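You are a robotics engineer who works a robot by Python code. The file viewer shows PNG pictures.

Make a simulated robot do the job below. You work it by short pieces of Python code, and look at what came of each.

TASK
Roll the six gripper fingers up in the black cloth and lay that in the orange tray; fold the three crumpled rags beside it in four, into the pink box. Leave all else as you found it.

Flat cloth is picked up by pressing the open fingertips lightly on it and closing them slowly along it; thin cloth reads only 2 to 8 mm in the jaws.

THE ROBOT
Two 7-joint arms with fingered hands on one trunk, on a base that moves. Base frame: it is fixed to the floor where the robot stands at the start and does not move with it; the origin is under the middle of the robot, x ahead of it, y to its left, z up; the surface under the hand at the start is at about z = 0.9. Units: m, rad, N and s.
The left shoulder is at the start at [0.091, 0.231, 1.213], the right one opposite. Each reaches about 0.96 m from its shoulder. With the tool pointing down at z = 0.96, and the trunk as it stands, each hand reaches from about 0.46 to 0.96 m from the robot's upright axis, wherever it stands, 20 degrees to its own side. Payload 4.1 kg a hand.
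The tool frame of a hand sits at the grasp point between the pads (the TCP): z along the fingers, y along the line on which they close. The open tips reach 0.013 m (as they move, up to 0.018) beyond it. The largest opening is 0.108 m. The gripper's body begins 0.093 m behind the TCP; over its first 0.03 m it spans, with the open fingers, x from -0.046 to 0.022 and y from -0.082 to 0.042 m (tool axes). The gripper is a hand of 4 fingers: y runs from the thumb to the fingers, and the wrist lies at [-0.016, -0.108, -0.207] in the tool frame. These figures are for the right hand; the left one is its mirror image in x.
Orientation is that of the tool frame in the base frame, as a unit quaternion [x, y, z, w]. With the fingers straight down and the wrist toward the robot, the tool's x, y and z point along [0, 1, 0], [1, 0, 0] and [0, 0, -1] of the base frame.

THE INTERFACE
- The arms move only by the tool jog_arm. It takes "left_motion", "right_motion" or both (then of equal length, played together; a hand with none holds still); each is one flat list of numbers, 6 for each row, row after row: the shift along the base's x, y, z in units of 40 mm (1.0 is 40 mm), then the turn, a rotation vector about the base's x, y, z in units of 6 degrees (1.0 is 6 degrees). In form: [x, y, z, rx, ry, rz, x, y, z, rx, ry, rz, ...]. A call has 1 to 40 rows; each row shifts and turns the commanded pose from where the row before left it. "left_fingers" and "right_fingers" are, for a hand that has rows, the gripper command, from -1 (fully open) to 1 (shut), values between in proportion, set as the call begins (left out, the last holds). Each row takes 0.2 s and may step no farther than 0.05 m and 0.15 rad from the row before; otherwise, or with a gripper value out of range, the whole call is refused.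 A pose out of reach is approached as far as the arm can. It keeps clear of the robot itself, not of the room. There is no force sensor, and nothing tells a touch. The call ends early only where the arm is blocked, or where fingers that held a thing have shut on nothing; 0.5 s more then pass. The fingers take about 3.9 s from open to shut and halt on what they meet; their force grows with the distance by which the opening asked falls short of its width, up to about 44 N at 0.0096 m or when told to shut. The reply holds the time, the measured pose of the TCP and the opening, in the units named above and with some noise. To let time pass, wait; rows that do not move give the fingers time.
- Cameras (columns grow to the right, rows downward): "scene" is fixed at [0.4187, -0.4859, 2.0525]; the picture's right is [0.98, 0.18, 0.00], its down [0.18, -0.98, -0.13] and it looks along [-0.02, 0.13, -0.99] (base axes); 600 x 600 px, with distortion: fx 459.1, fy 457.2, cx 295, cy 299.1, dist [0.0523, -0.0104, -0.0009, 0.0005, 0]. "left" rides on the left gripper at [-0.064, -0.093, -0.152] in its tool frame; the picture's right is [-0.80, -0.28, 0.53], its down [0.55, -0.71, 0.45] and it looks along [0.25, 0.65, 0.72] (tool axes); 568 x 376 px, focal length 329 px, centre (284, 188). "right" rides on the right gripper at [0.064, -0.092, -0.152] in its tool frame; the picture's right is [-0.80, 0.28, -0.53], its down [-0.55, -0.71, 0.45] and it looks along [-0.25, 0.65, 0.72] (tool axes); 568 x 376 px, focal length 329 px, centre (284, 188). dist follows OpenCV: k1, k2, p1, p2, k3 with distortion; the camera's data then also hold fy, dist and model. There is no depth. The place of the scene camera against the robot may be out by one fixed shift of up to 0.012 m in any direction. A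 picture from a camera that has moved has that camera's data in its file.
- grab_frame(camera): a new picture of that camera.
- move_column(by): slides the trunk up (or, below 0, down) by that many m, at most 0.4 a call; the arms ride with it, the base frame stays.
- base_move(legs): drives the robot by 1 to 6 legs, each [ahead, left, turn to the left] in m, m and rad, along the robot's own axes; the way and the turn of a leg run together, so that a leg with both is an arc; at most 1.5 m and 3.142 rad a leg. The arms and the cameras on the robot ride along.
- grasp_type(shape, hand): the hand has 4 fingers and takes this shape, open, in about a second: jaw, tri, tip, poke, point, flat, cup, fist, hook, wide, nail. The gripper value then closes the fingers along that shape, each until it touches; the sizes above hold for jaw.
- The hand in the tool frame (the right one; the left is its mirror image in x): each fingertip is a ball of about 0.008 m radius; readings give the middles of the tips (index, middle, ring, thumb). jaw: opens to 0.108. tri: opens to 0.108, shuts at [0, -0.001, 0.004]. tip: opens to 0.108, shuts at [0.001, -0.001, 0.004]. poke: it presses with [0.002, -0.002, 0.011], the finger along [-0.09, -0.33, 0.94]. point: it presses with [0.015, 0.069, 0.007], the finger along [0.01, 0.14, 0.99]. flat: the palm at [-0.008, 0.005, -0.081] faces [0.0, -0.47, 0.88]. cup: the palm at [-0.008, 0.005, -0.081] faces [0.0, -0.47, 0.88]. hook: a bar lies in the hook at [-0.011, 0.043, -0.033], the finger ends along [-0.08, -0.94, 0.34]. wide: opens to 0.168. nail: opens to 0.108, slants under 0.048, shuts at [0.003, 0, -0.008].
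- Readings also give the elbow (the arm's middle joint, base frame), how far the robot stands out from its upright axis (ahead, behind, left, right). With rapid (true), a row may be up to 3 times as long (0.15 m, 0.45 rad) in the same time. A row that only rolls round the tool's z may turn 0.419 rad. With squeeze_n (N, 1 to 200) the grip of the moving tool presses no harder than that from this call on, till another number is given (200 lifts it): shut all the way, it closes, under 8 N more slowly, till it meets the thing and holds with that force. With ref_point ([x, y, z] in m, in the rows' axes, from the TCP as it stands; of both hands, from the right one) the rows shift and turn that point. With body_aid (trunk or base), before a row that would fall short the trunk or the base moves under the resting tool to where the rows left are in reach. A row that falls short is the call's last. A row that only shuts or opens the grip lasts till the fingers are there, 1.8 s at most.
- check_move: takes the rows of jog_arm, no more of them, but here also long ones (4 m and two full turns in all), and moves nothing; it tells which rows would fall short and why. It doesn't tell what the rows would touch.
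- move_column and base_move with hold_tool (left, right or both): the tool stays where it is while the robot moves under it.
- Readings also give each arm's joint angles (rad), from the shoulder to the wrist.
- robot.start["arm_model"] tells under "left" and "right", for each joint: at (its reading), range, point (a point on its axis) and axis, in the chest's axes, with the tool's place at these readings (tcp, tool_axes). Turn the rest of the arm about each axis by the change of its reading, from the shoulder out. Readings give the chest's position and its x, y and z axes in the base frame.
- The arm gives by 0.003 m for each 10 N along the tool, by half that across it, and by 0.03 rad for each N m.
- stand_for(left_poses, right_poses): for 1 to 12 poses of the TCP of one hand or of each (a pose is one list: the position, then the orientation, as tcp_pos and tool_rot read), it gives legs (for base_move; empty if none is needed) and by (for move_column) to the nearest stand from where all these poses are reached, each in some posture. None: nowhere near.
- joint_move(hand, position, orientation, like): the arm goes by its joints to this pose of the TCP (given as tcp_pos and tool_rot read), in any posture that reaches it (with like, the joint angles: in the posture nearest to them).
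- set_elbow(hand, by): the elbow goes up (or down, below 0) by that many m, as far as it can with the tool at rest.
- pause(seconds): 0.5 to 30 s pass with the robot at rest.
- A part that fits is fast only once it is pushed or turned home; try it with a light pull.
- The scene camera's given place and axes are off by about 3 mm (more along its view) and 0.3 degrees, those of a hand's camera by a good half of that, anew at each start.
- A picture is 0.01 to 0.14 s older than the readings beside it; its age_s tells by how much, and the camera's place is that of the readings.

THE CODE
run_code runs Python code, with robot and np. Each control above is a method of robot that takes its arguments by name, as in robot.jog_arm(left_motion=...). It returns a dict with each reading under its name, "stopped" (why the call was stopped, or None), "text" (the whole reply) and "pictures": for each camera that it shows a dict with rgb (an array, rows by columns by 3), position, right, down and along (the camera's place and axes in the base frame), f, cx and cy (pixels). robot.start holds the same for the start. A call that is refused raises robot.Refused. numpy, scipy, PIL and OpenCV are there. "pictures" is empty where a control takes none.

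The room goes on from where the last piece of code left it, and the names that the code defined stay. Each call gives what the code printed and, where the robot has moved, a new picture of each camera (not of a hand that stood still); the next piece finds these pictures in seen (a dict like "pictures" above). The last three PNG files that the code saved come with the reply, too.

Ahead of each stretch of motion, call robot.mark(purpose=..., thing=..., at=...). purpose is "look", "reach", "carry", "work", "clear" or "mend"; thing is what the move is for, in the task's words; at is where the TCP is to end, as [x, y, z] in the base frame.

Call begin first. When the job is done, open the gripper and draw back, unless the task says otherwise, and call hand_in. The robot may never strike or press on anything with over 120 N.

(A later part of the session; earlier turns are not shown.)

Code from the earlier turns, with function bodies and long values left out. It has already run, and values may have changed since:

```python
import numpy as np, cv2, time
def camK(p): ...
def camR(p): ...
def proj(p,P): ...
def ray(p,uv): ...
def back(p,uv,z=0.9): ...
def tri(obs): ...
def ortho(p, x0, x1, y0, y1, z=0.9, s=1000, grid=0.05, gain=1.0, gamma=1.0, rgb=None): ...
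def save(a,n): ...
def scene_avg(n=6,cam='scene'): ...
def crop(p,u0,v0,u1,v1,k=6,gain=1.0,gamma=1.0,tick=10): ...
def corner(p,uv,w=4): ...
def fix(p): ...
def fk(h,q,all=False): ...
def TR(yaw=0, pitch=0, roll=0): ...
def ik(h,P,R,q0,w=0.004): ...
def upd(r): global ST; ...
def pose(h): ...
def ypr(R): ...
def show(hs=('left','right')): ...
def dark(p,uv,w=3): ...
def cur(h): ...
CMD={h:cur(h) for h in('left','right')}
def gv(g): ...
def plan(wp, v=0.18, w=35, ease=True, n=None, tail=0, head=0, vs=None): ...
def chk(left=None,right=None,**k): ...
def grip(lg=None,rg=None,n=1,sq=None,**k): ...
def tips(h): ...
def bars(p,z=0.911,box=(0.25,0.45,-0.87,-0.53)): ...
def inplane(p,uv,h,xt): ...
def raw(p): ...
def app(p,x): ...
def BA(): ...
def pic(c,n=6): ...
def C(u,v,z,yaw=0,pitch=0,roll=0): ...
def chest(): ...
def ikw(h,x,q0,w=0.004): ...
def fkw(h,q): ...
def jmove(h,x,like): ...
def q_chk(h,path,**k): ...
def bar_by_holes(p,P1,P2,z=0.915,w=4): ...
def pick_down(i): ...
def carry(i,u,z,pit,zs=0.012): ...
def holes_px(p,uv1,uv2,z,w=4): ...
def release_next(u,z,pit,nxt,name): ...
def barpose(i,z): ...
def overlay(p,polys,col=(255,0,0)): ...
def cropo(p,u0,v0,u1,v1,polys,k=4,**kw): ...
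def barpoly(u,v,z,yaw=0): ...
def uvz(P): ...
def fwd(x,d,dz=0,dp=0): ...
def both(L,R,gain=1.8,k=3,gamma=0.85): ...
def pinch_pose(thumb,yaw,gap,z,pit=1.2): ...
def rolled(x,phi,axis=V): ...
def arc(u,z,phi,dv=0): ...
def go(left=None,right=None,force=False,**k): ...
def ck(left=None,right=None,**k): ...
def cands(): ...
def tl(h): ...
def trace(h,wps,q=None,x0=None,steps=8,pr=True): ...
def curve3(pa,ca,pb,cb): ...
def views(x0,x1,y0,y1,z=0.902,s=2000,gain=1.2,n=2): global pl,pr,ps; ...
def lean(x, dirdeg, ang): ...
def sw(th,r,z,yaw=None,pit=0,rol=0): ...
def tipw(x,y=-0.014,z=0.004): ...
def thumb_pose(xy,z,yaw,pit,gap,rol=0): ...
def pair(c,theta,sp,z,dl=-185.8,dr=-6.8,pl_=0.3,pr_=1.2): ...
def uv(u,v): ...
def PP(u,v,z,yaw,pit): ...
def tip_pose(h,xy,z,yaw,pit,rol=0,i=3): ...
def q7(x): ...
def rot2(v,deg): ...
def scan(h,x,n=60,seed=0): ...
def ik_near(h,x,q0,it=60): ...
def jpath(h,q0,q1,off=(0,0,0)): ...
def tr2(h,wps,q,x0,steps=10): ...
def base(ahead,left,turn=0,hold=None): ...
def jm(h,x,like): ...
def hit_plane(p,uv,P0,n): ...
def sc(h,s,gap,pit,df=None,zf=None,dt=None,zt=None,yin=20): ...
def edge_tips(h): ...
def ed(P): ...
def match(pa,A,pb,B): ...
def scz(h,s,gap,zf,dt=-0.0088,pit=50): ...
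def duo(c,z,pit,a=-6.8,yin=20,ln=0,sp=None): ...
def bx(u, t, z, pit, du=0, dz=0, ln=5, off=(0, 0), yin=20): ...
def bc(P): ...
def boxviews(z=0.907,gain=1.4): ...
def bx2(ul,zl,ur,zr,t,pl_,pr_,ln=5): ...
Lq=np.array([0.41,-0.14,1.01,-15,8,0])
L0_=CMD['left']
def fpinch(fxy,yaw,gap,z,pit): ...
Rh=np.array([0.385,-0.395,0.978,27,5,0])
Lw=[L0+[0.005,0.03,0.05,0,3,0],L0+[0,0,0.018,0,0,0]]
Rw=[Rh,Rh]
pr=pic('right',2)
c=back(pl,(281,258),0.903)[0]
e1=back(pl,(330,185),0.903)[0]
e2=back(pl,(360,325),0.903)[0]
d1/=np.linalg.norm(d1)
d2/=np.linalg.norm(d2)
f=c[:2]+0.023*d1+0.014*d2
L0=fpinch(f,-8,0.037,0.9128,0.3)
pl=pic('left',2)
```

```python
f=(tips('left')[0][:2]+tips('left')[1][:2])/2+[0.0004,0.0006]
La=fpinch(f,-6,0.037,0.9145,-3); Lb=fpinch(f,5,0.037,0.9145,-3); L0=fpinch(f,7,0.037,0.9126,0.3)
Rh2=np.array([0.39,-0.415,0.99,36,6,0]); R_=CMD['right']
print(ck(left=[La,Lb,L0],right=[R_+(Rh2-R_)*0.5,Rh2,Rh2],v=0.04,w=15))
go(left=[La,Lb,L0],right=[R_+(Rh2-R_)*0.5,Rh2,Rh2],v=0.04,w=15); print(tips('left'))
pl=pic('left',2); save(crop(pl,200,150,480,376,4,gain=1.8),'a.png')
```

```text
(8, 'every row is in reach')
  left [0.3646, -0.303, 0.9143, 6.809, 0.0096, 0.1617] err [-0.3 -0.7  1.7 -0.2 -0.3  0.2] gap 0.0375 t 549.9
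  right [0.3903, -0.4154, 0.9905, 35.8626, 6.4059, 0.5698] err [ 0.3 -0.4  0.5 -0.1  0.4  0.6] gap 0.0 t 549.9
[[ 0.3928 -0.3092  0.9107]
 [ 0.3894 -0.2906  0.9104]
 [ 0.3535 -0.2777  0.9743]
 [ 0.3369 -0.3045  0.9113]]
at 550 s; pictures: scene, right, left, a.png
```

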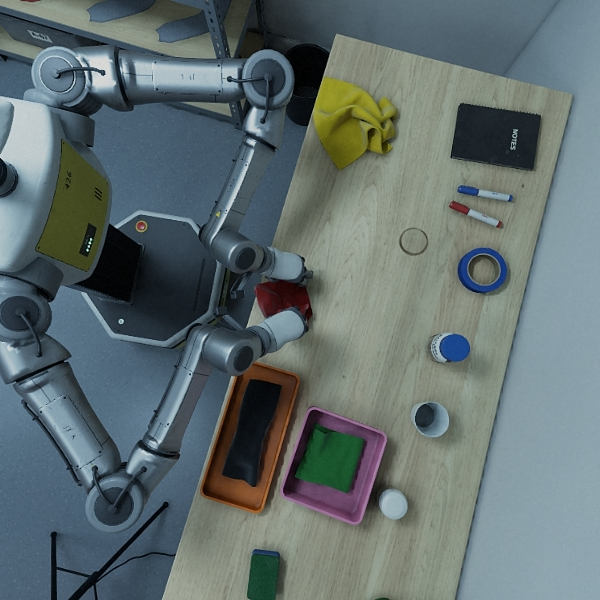

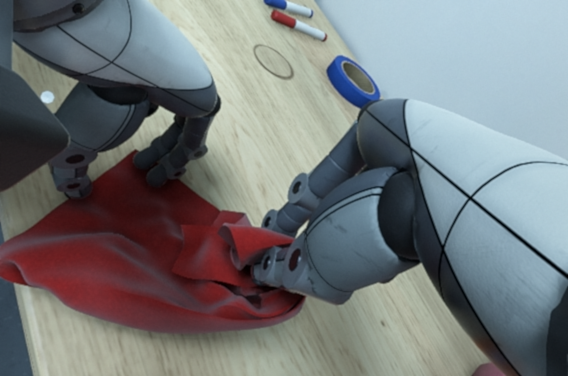

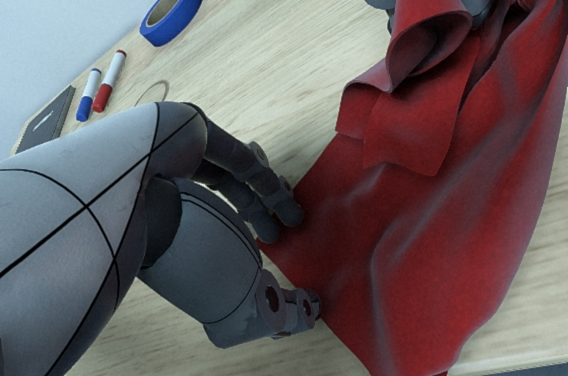

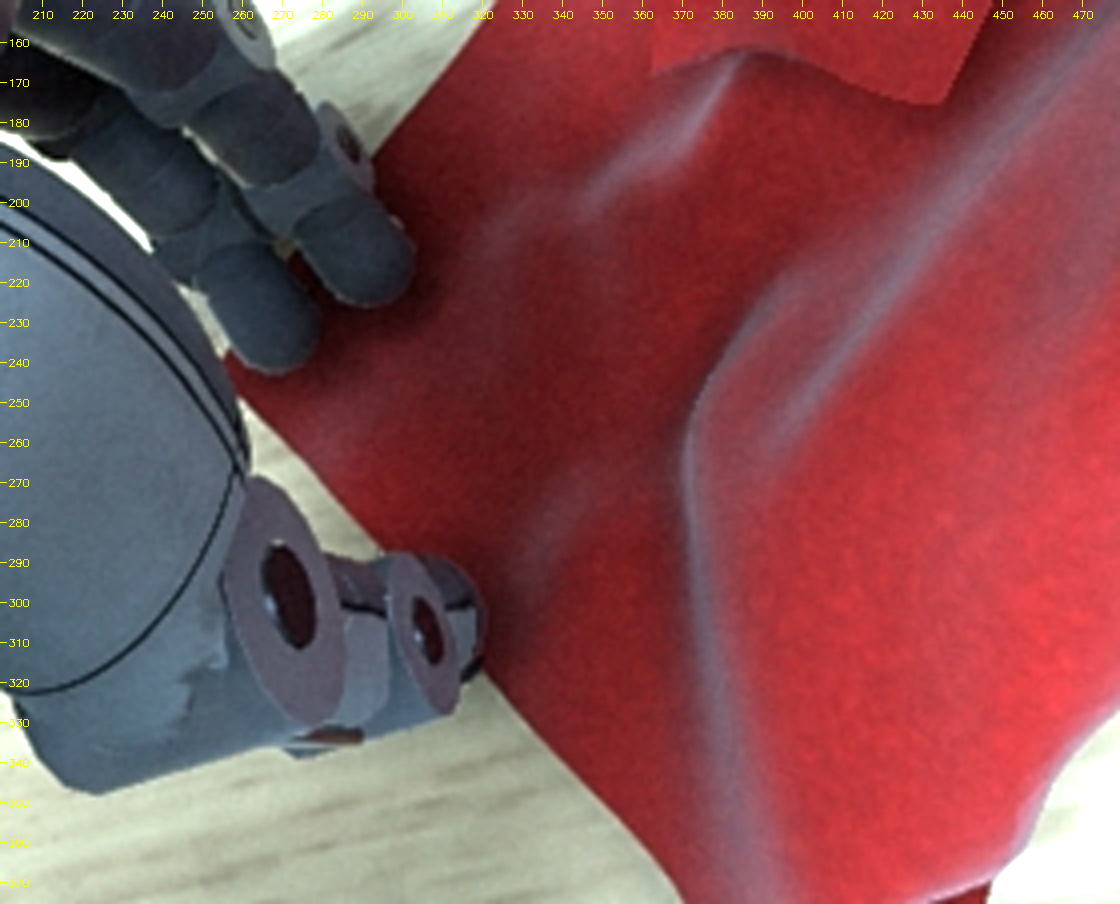

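```python
L0n=L0+[0.005,-0.0105,0,0,0,0]
go(left=[L0+[0.001,-0.002,0.008,0,0,0],L0n+[-0.001,0.002,0.008,0,0,0],L0n],v=0.03); L0=L0n; print(tips('left'))
pl=pic('left',2); save(crop(pl,200,150,480,376,4,gain=1.8),'a.png')
print(pl['position'],pic('right',1)['position'])
```

```text
left [0.3694, -0.3132, 0.9141, 6.809, 0.0096, 0.1617] err [-0.5 -0.4  1.5 -0.2 -0.3  0.2] gap 0.0381 t 551.4
[[ 0.3976 -0.3194  0.9105]
 [ 0.3946 -0.301   0.9099]
 [ 0.3583 -0.2879  0.9741]
 [ 0.3417 -0.3147  0.9111]]
[ 0.2846 -0.3885  1.0652] [ 0.2637 -0.4298  1.133 ]
at 551 s; pictures: scene, left, a.png
```

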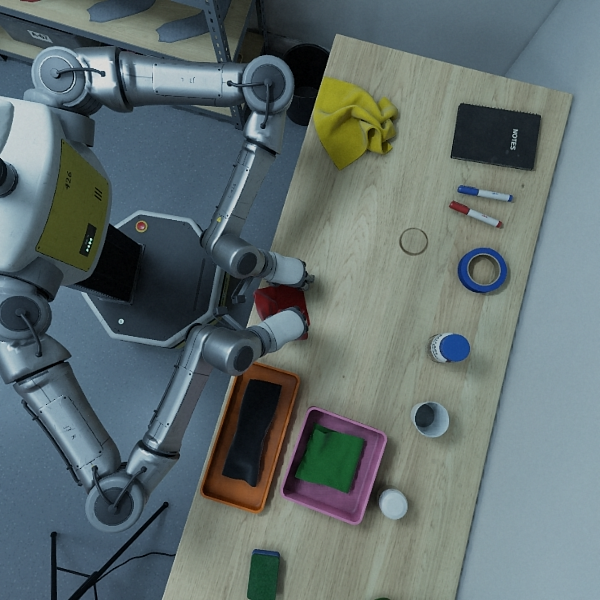

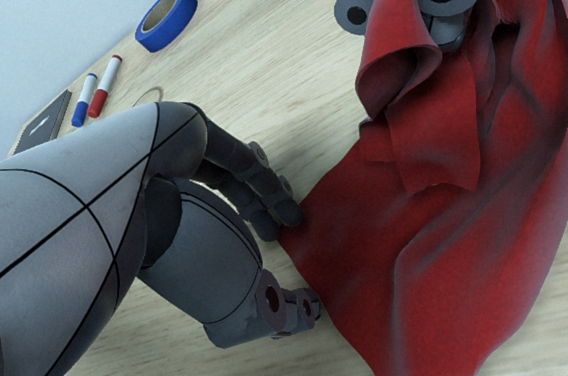

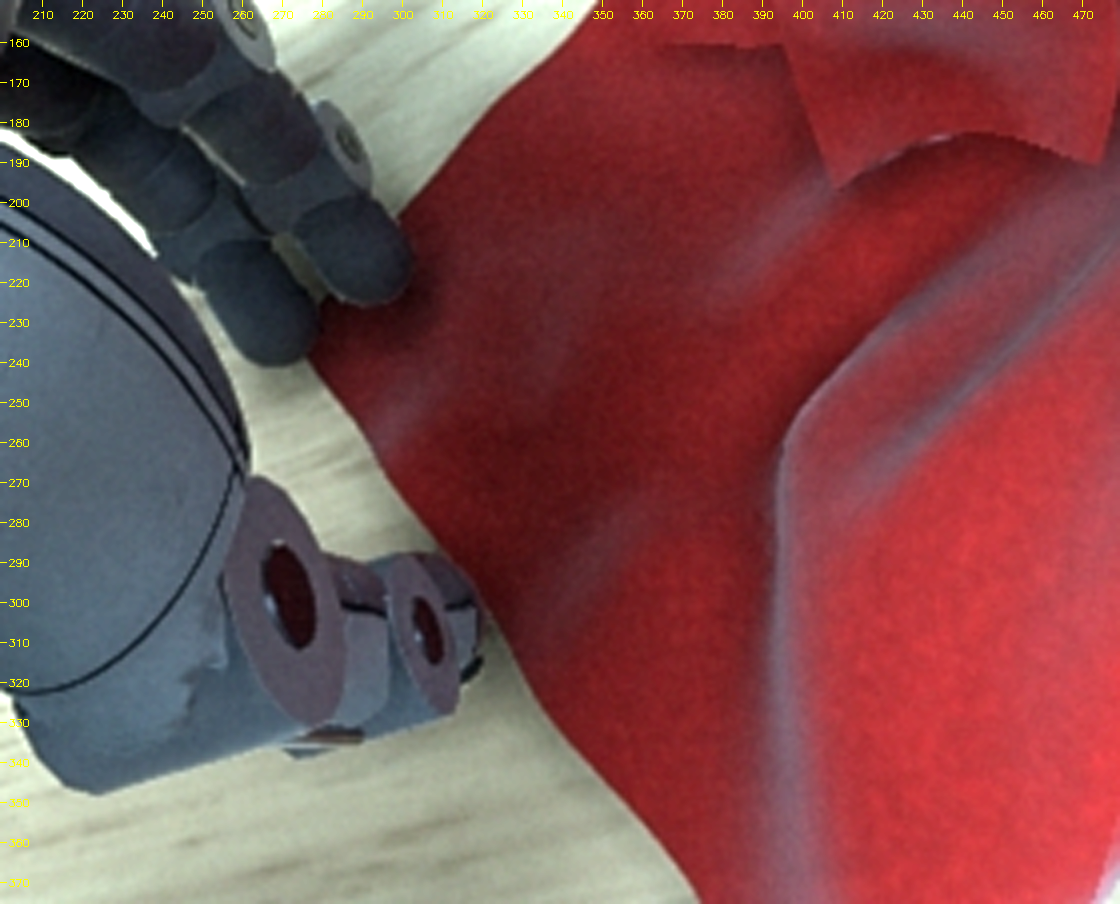

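```python
i0=tips('left')[0][:2].copy()
A0=tip_pose('left',i0,0.9083,7,-4,rol=-3,i=0)
print(A0, (A0[:3]+(TR(*A0[3:])@np.array(tl('left')).T).T).round(4))
A0b=tip_pose('left',i0,0.9083,7,-4,rol=3,i=0); print((A0b[:3]+(TR(*A0b[3:])@np.array(tl('left')).T).T).round(4))
```

```text
[ 0.3696 -0.3131  0.9133  7.     -4.     -3.    ] [[ 0.3976 -0.3194  0.9083]
 [ 0.3945 -0.3011  0.9068]
 [ 0.3621 -0.2841  0.9721]
 [ 0.3418 -0.3148  0.9121]]
[[ 0.3976 -0.3194  0.9083]
 [ 0.3946 -0.301   0.9087]
 [ 0.3632 -0.2906  0.9759]
 [ 0.3419 -0.3149  0.9133]]
at 551 s; pictures: none, as the robot has not moved
```

```python
A0=tip_pose('left',i0,0.9085,7,-4,rol=4,i=0); A1=tip_pose('left',i0+[0.03,0.05],0.9085,7,-4,rol=4,i=0); A2=tip_pose('left',i0+[0.065,0.115],0.9085,7,-4,rol=4,i=0)
R_=CMD['right'].copy()
Rw=[R_,np.array([0.40,-0.42,0.985,28,5,0]),np.array([0.415,-0.42,0.96,18,4,0])]
robot.mark(purpose="mend",thing="open the red rag's second fold",at=A2[:3].tolist())
print(ck(left=[A0,A1,A2],right=Rw,v=0.05))
go(left=[A0,A1,A2],right=Rw,vs=[0.02,0.05,0.05],w=12)
views(0.28,0.56,-0.50,-0.14,z=0.905,s=2200,n=2,gain=1.5)
```

```text
(16, 'every row is in reach')
  left [0.434, -0.1995, 0.9162, 6.8011, -4.1503, 3.9838] err [-0.8 -1.   1.6 -0.2 -0.2 -0. ] gap 0.0378 t 555.3
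  right [0.4158, -0.4199, 0.9601, 18.0511, 4.272, 0.5524] err [0.8 0.1 0.1 0.1 0.3 0.6] gap 0.0 t 555.3
at 555 s; pictures: scene, right, left, a.png, b.png, c.png
```

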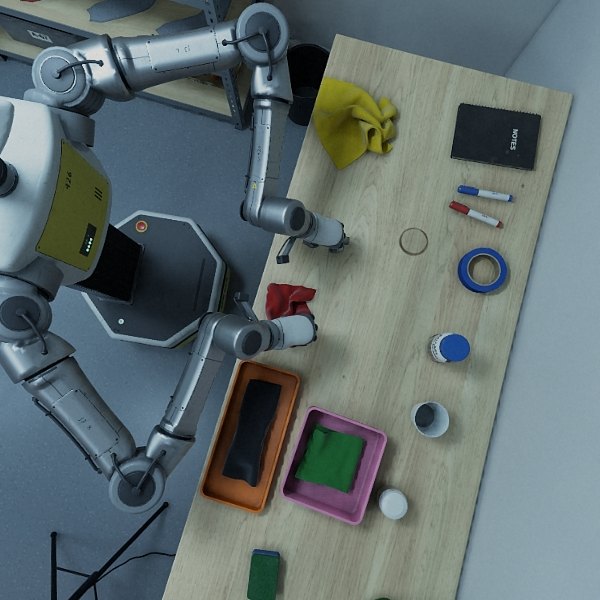

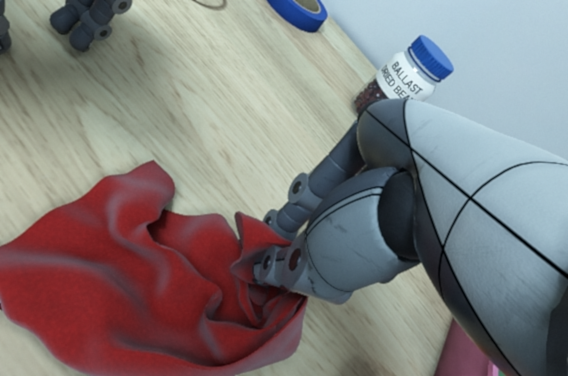

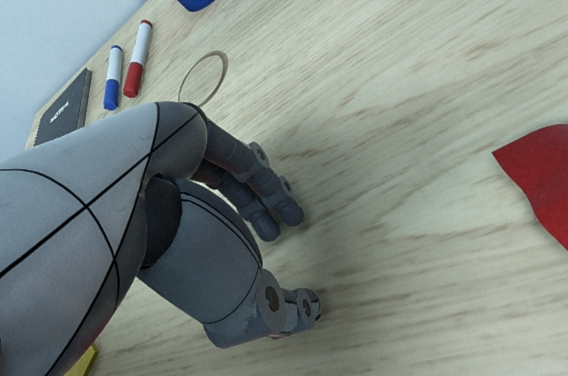

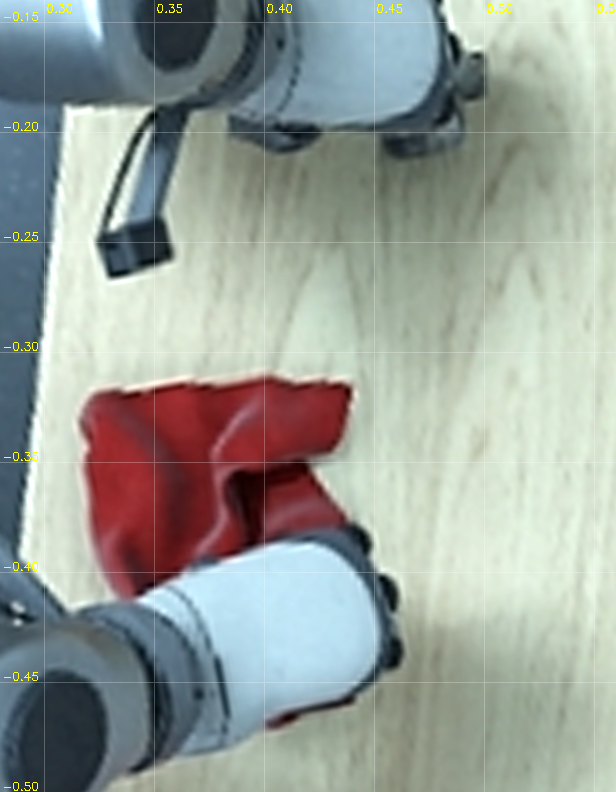

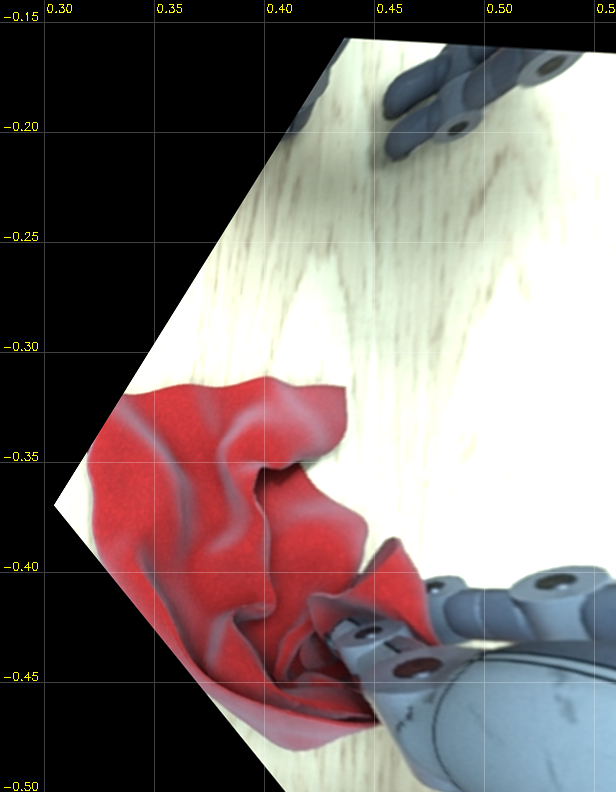

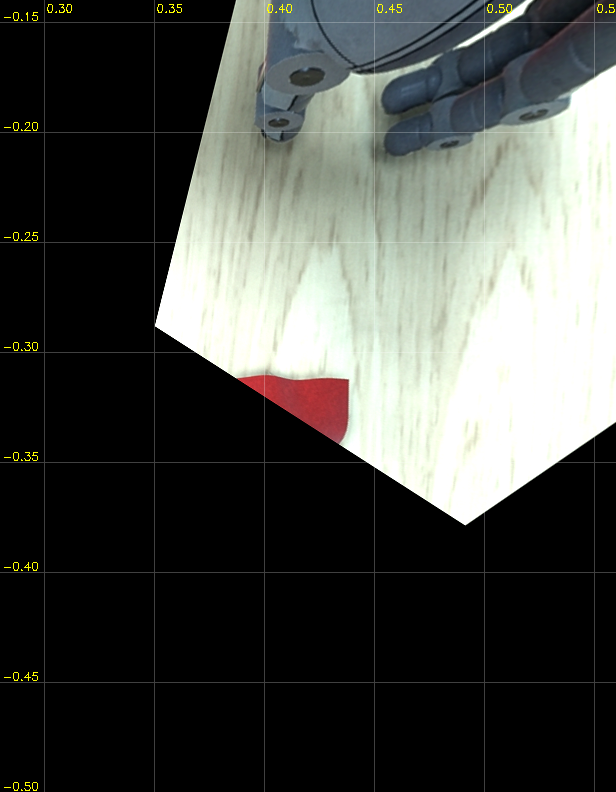

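```python
robot.mark(purpose="mend",thing="top corner of the red rag",at=[0.40,-0.325,0.94])
go(left=[CMD['left']+[0,-0.005,0.02,0,2,-2],np.array([0.405,-0.295,0.95,-14,2,0])],right=[CMD['right'],CMD['right']+[0,0,0,12,0,0]],v=0.09)
pl=pic('left',3); pr=pic('right',3); save(crop(pl,270,60,568,340,3,gain=1.9),'a.png'); save(crop(pr,0,120,330,376,3,gain=1.9),'b.png'); save(ortho(pl,0.30,0.50,-0.46,-0.28,z=0.905,s=4000,grid=0.02,gain=1.8),'c.png')
```

```text
left [0.4046, -0.2955, 0.951, -13.8087, 1.789, 0.0534] err [-0.4 -0.5  1.   0.2 -0.2  0.1] gap 0.0375 t 557.4
  right [0.4153, -0.4206, 0.9605, 30.0784, 4.3334, 0.5141] err [ 0.3 -0.6  0.5  0.1  0.3  0.5] gap 0.0 t 557.4
at 557 s; pictures: scene, right, left, a.png, b.png, c.png
```

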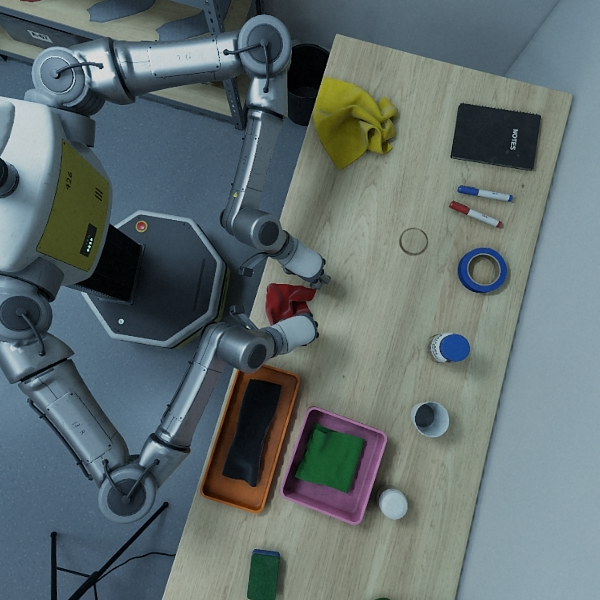

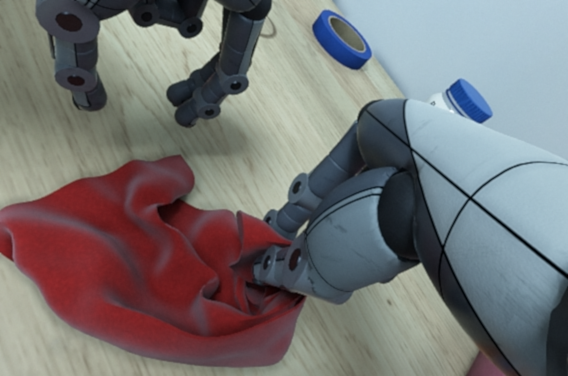

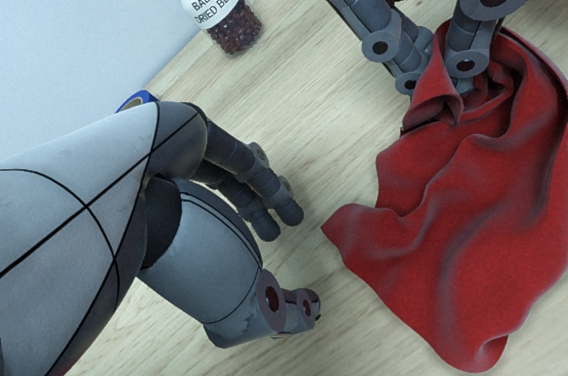

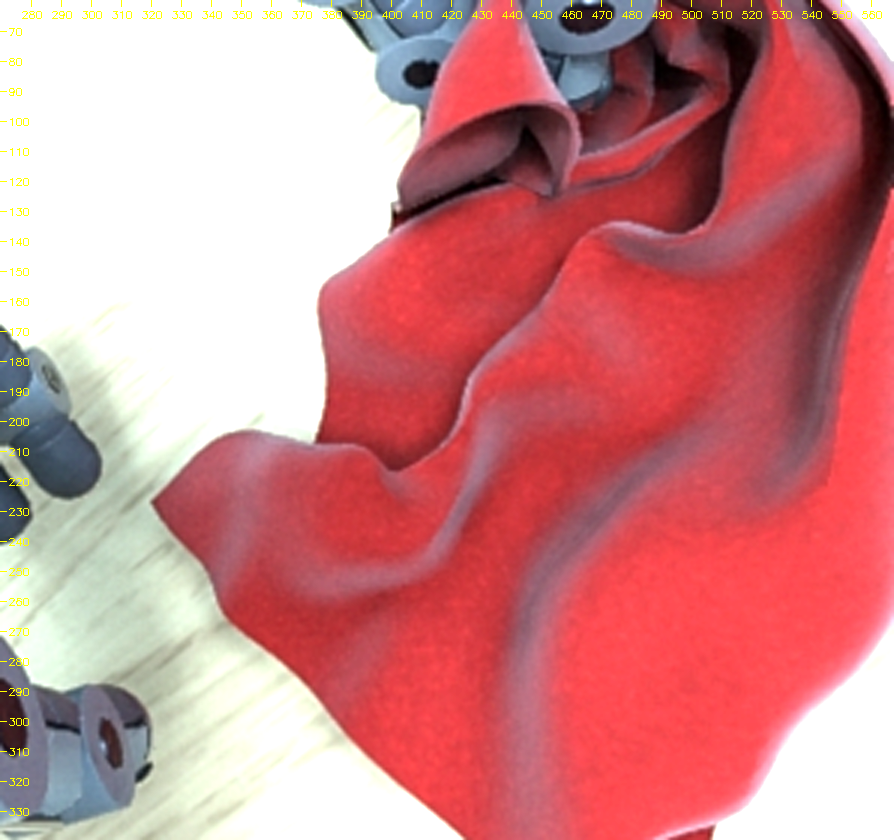

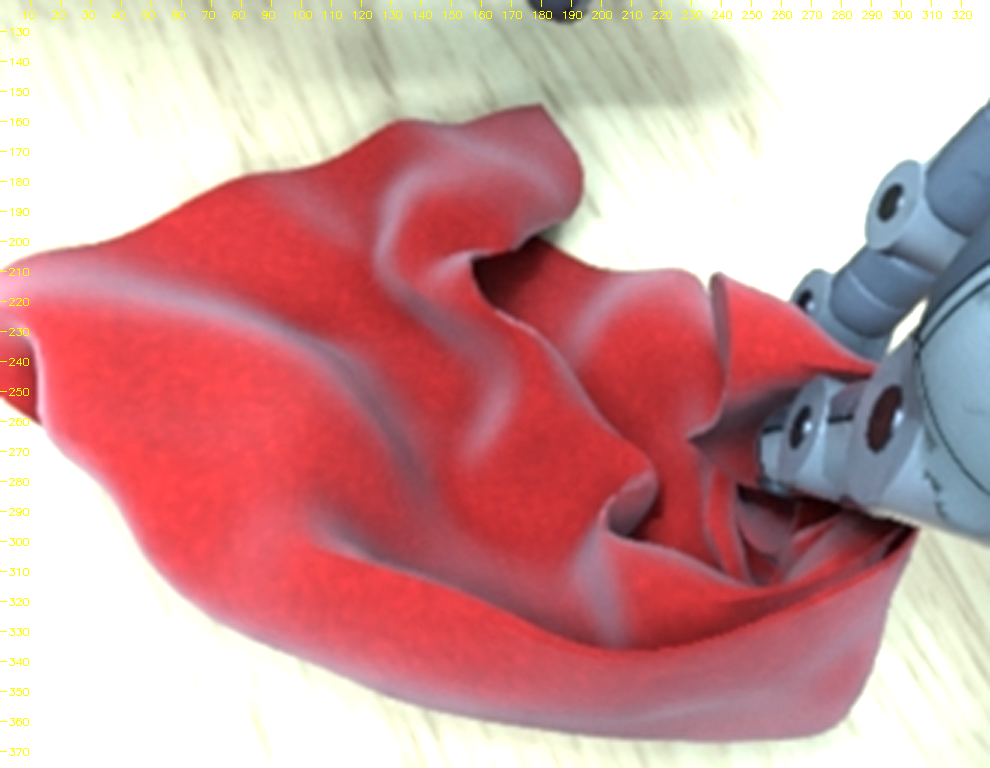

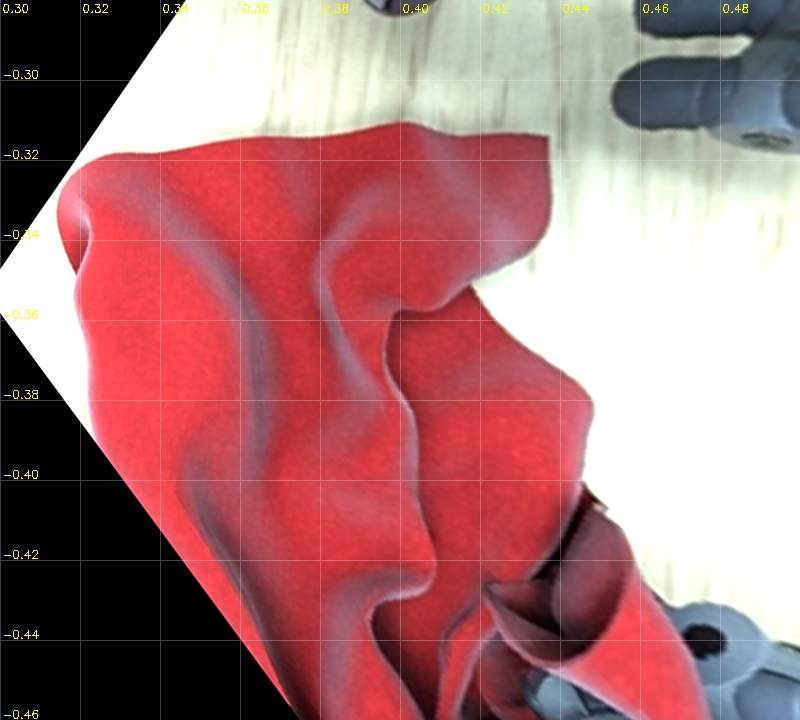

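```python
L0=fpinch((0.4255,-0.3315),-8,0.037,0.9130,0.3); L0[5]=-3.5
Rq=lean(CMD['right'],-90,9); print(L0,Rq)
go(left=[L0+[0,0.004,0.02,0,0,0],L0],right=[Rq,Rq],vs=[0.06,0.035],w=15); print(tips('left'))
pl=pic('left',2); save(crop(pl,200,150,480,376,4,gain=1.8),'a.png'); print(pl['position'],pic('right',1)['position'])
```

```text
[ 0.3993 -0.3278  0.913  -8.      0.3    -3.5   ] [ 0.415  -0.42    0.96   29.1445  8.4487  7.8721]
  left [0.3993, -0.3285, 0.9146, -8.2694, 0.1822, -3.6428] err [ 0.  -0.7  1.6 -0.3 -0.1 -0.1] gap 0.0375 t 559.3
  right [0.4152, -0.4204, 0.9608, 29.1169, 8.7168, 8.3262] err [ 0.2 -0.4  0.8 -0.   0.3  0.5] gap 0.0 t 559.3
[[ 0.4249 -0.342   0.9117]
 [ 0.4268 -0.3236  0.9099]
 [ 0.3956 -0.2973  0.9727]
 [ 0.3721 -0.3229  0.9114]]
[ 0.2984 -0.3693  1.0692] [ 0.2923 -0.4419  1.1053]
at 559 s; pictures: scene, right, left, a.png
```

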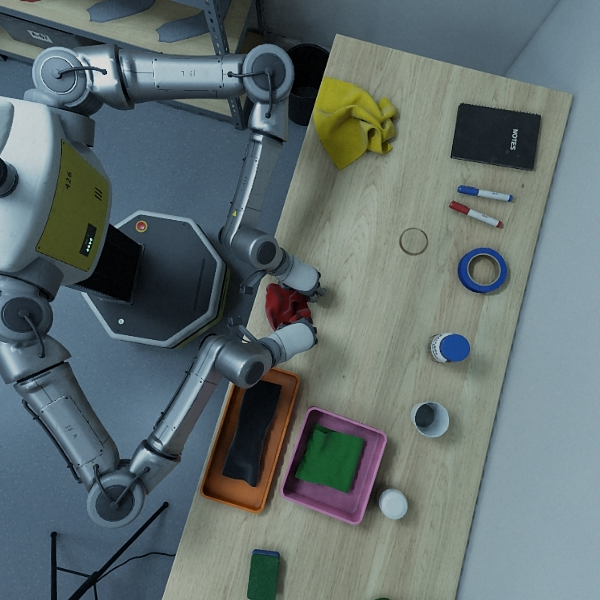

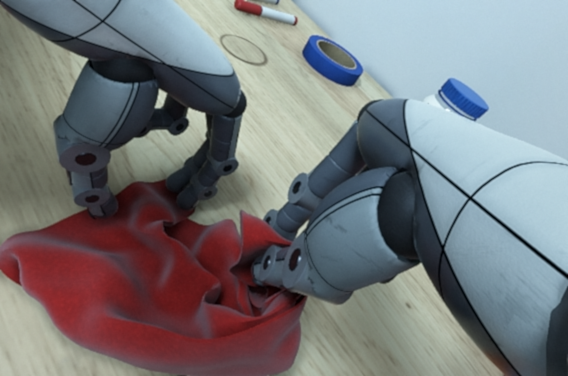

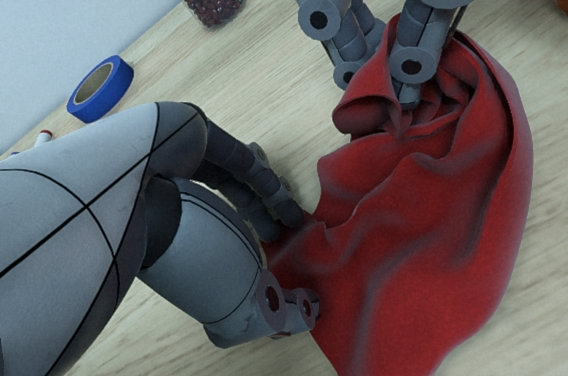

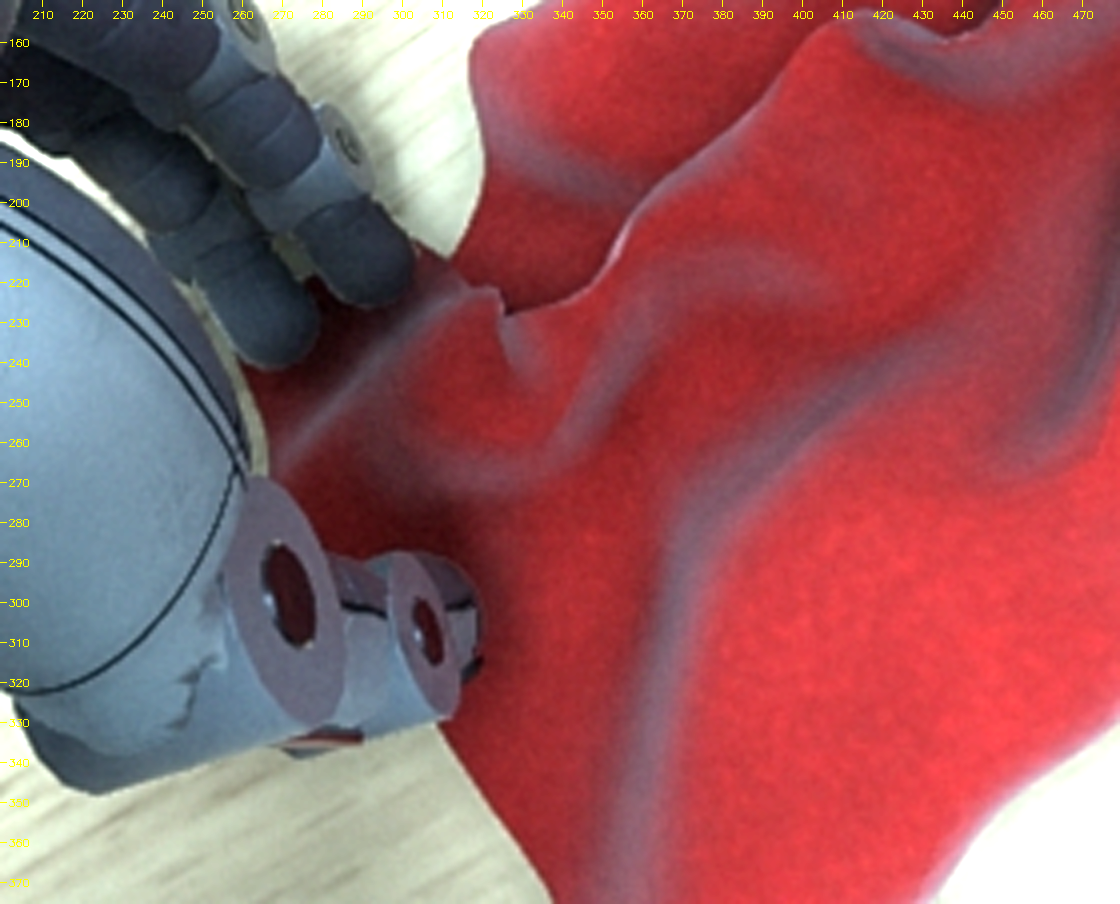

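```python
go(left=[L0],lg=0,sq=15,n=7,ease=False,tail=2); print(tl('left'))
go(left=[L0+[0.004,0.02,0.03,0,0,0]],v=0.05); print(tl('left'))
pl=pic('left',2); save(crop(pl,200,150,480,376,4,gain=1.8),'a.png')
```

```text
left [0.3987, -0.3287, 0.915, -8.2722, 0.0955, -3.5678] err [-0.6 -0.9  2.  -0.3 -0.2 -0.1] gap 0.0 t 563.4
[[-0.0081, 0.0039, 0.0051], [0.0091, 0.003, 0.0036], [0.0275, -0.0038, -0.0713], [-0.0004, -0.0111, 0.0039]]
  left [0.4025, -0.3081, 0.9439, -8.2722, 0.0955, -3.5678] err [-0.8 -0.3  0.9 -0.3 -0.2 -0.1] gap 0.0 t 564.9
[[-0.0081, 0.0039, 0.0051], [0.0091, 0.003, 0.0036], [0.0275, -0.0038, -0.0713], [-0.0009, -0.011, 0.0034]]
at 565 s; pictures: scene, left, a.png
```

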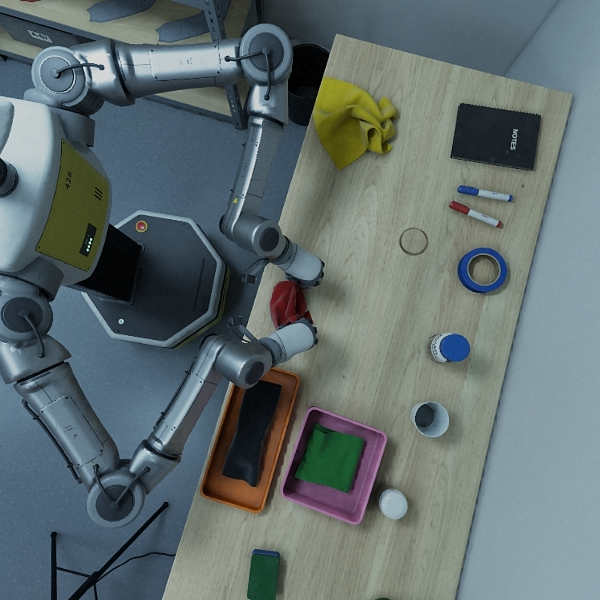

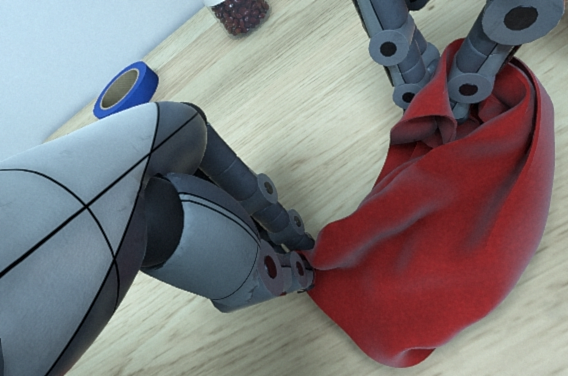

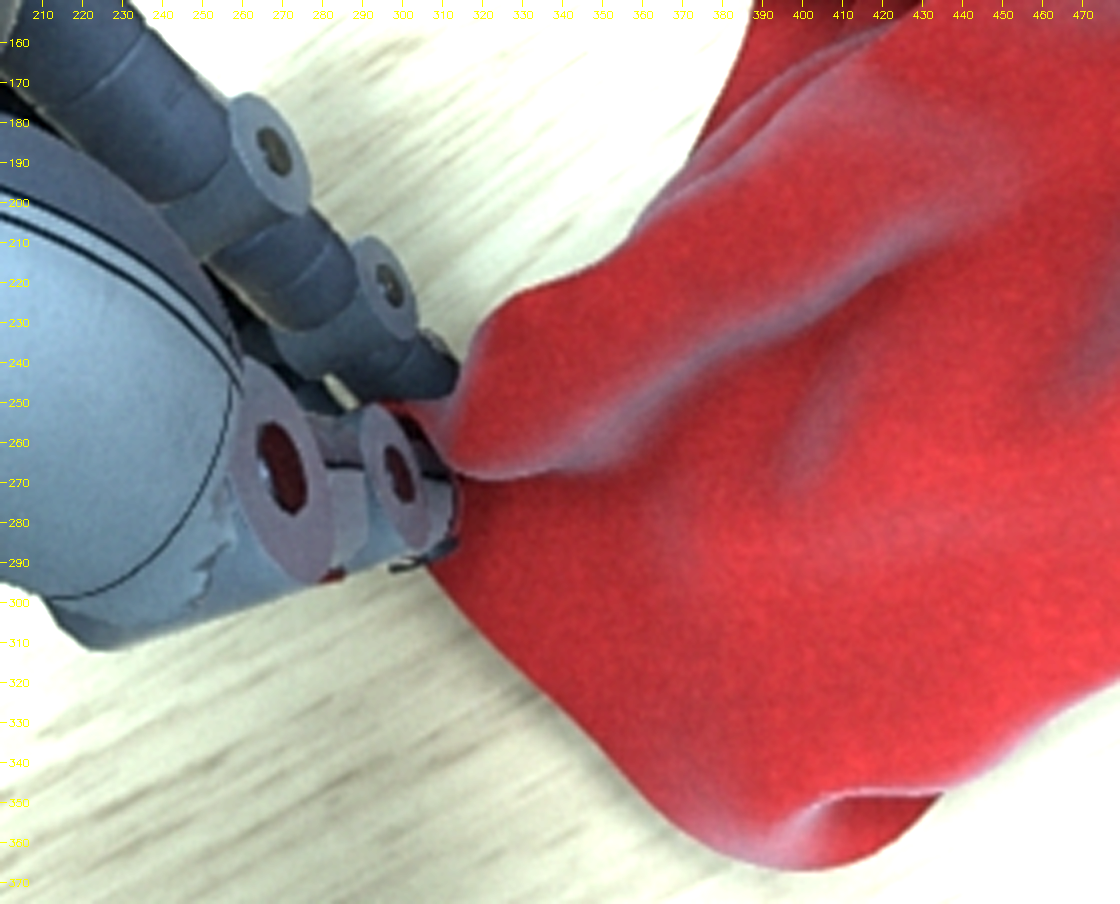

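```python
robot.mark(purpose="mend",thing="open the red rag's second fold",at=[0.47,-0.228,0.94])
go(left=[np.array([0.44,-0.265,0.955,-6,1,-2]),np.array([0.47,-0.228,0.945,-5,1,0])],right=[np.array([0.405,-0.42,0.975,18,6,4]),np.array([0.395,-0.42,0.965,5,4,0])],v=0.05,w=14)
views(0.28,0.56,-0.52,-0.16,z=0.905,s=2200,n=2,gain=1.5); save(crop(pr,0,60,330,376,3,gain=1.8),'b.png'); save(crop(pl,270,0,568,330,3,gain=1.8),'c.png')
```

```text
left [0.4674, -0.2326, 0.9461, -5.1016, 0.9155, -0.5269] err [-2.6 -4.6  1.1 -0.1 -0.1 -0.5] gap 0.0 t 567.8
  right [0.3963, -0.4172, 0.9654, 5.008, 4.3228, 0.5413] err [1.3 2.8 0.4 0.  0.3 0.5] gap 0.0 t 567.8
at 568 s; pictures: scene, right, left, a.png, b.png, c.png
```

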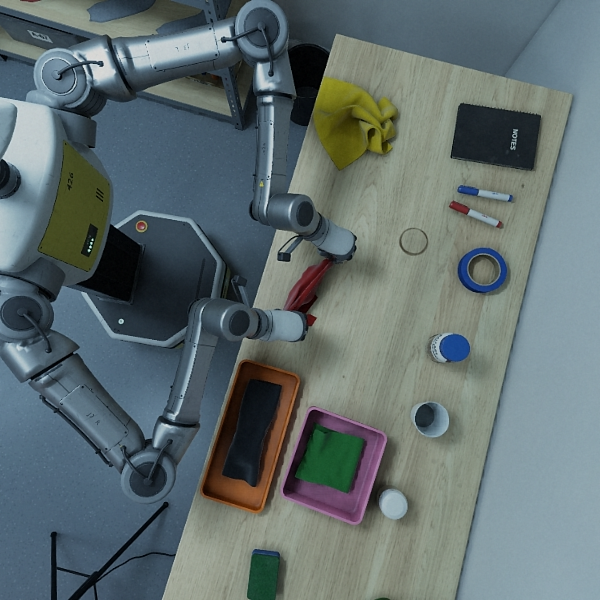

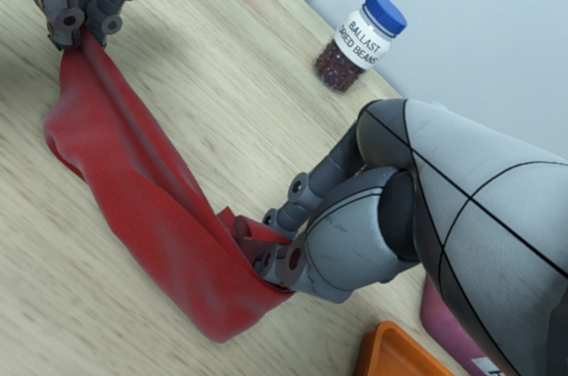

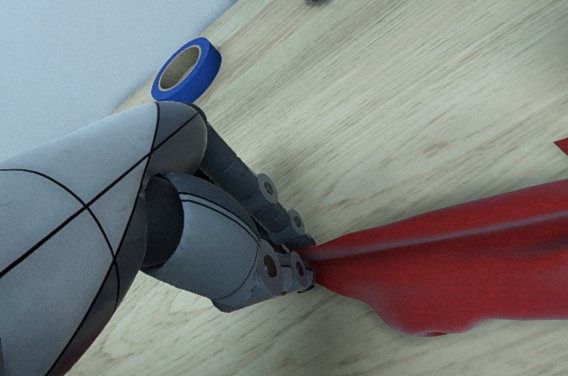

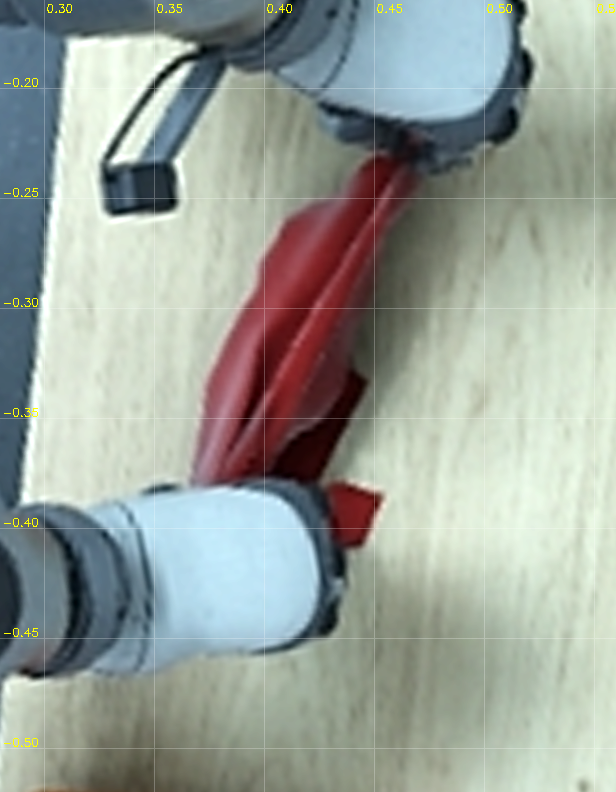

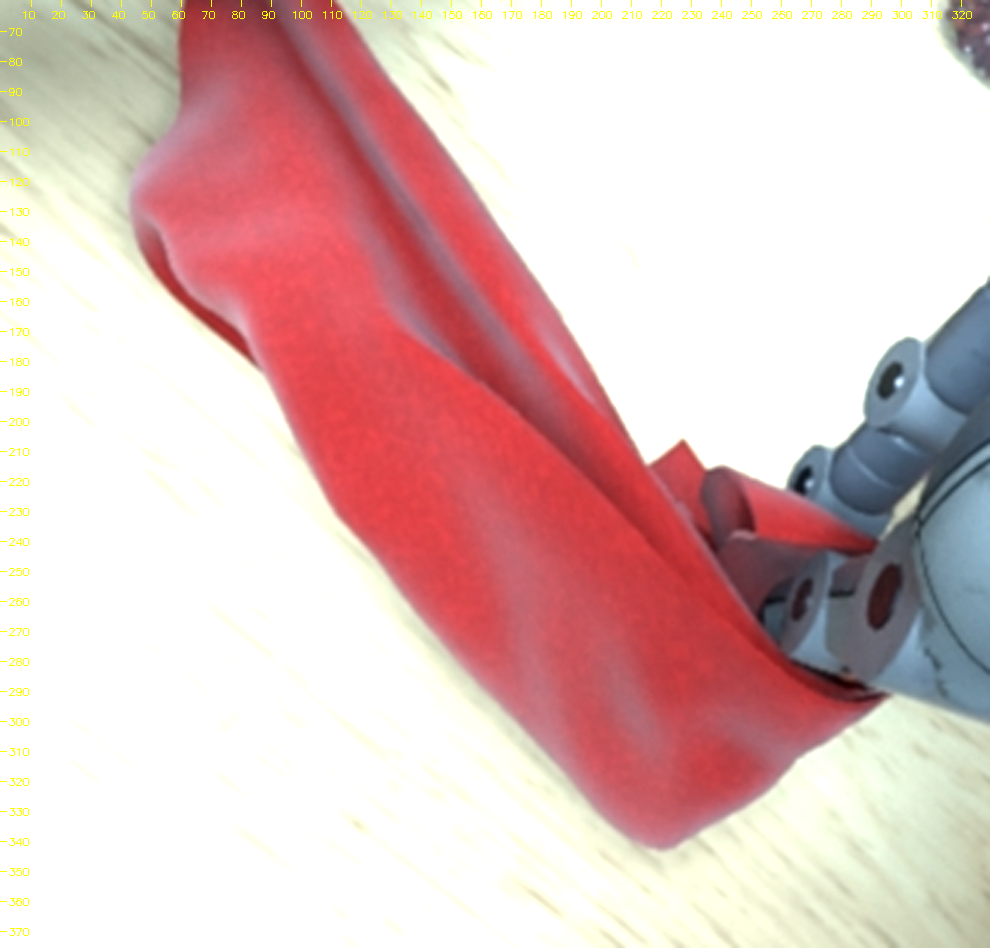

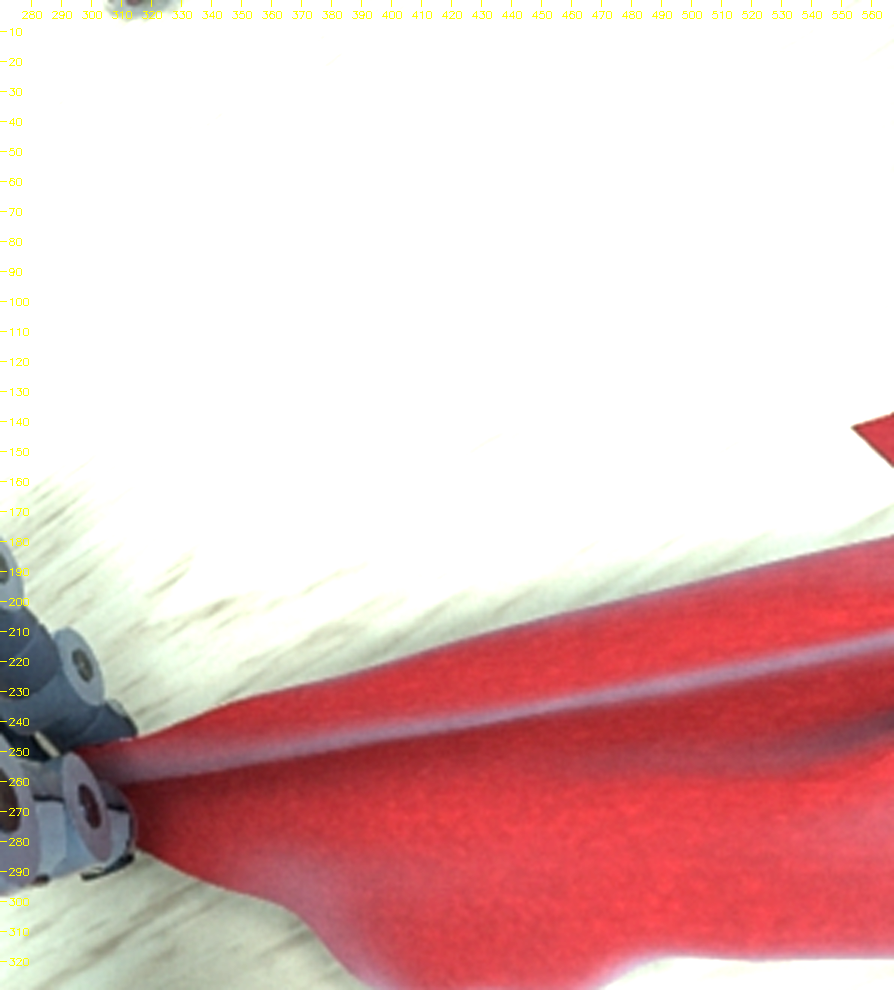

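```python
robot.mark(purpose="clear",thing="red rag",at=[0.39,-0.44,1.03])
Ra=np.array([0.40,-0.405,0.95,5,4,0])
go(right=[Ra],v=0.05)
go(right=[Ra+[0.006,0,0,0,0,0]],rg=0.022,n=4,ease=False)
go(right=[Ra+[0.008,-0.003,0.05,0,0,0],np.array([0.40,-0.44,1.03,5,4,0])],rg=0.038,v=0.08)
views(0.28,0.56,-0.52,-0.16,z=0.905,s=2200,n=2,gain=1.5); save(crop(pr,0,100,330,376,3,gain=1.8),'c.png')
```

```text
right [0.4, -0.4044, 0.9507, 5.105, 4.1499, 0.221] err [0.  0.6 0.7 0.1 0.1 0.2] gap 0.0 t 569.2
  right [0.4067, -0.405, 0.9502, 5.3447, 4.147, 0.2121] err [0.7 0.  0.2 0.3 0.1 0.2] gap 0.0227 t 570.5
  right [0.4003, -0.4403, 1.0307, 5.3447, 4.147, 0.2121] err [ 0.3 -0.3  0.7  0.3  0.1  0.2] gap 0.0386 t 572.4
at 572 s; pictures: scene, right, left, a.png, b.png, c.png
```

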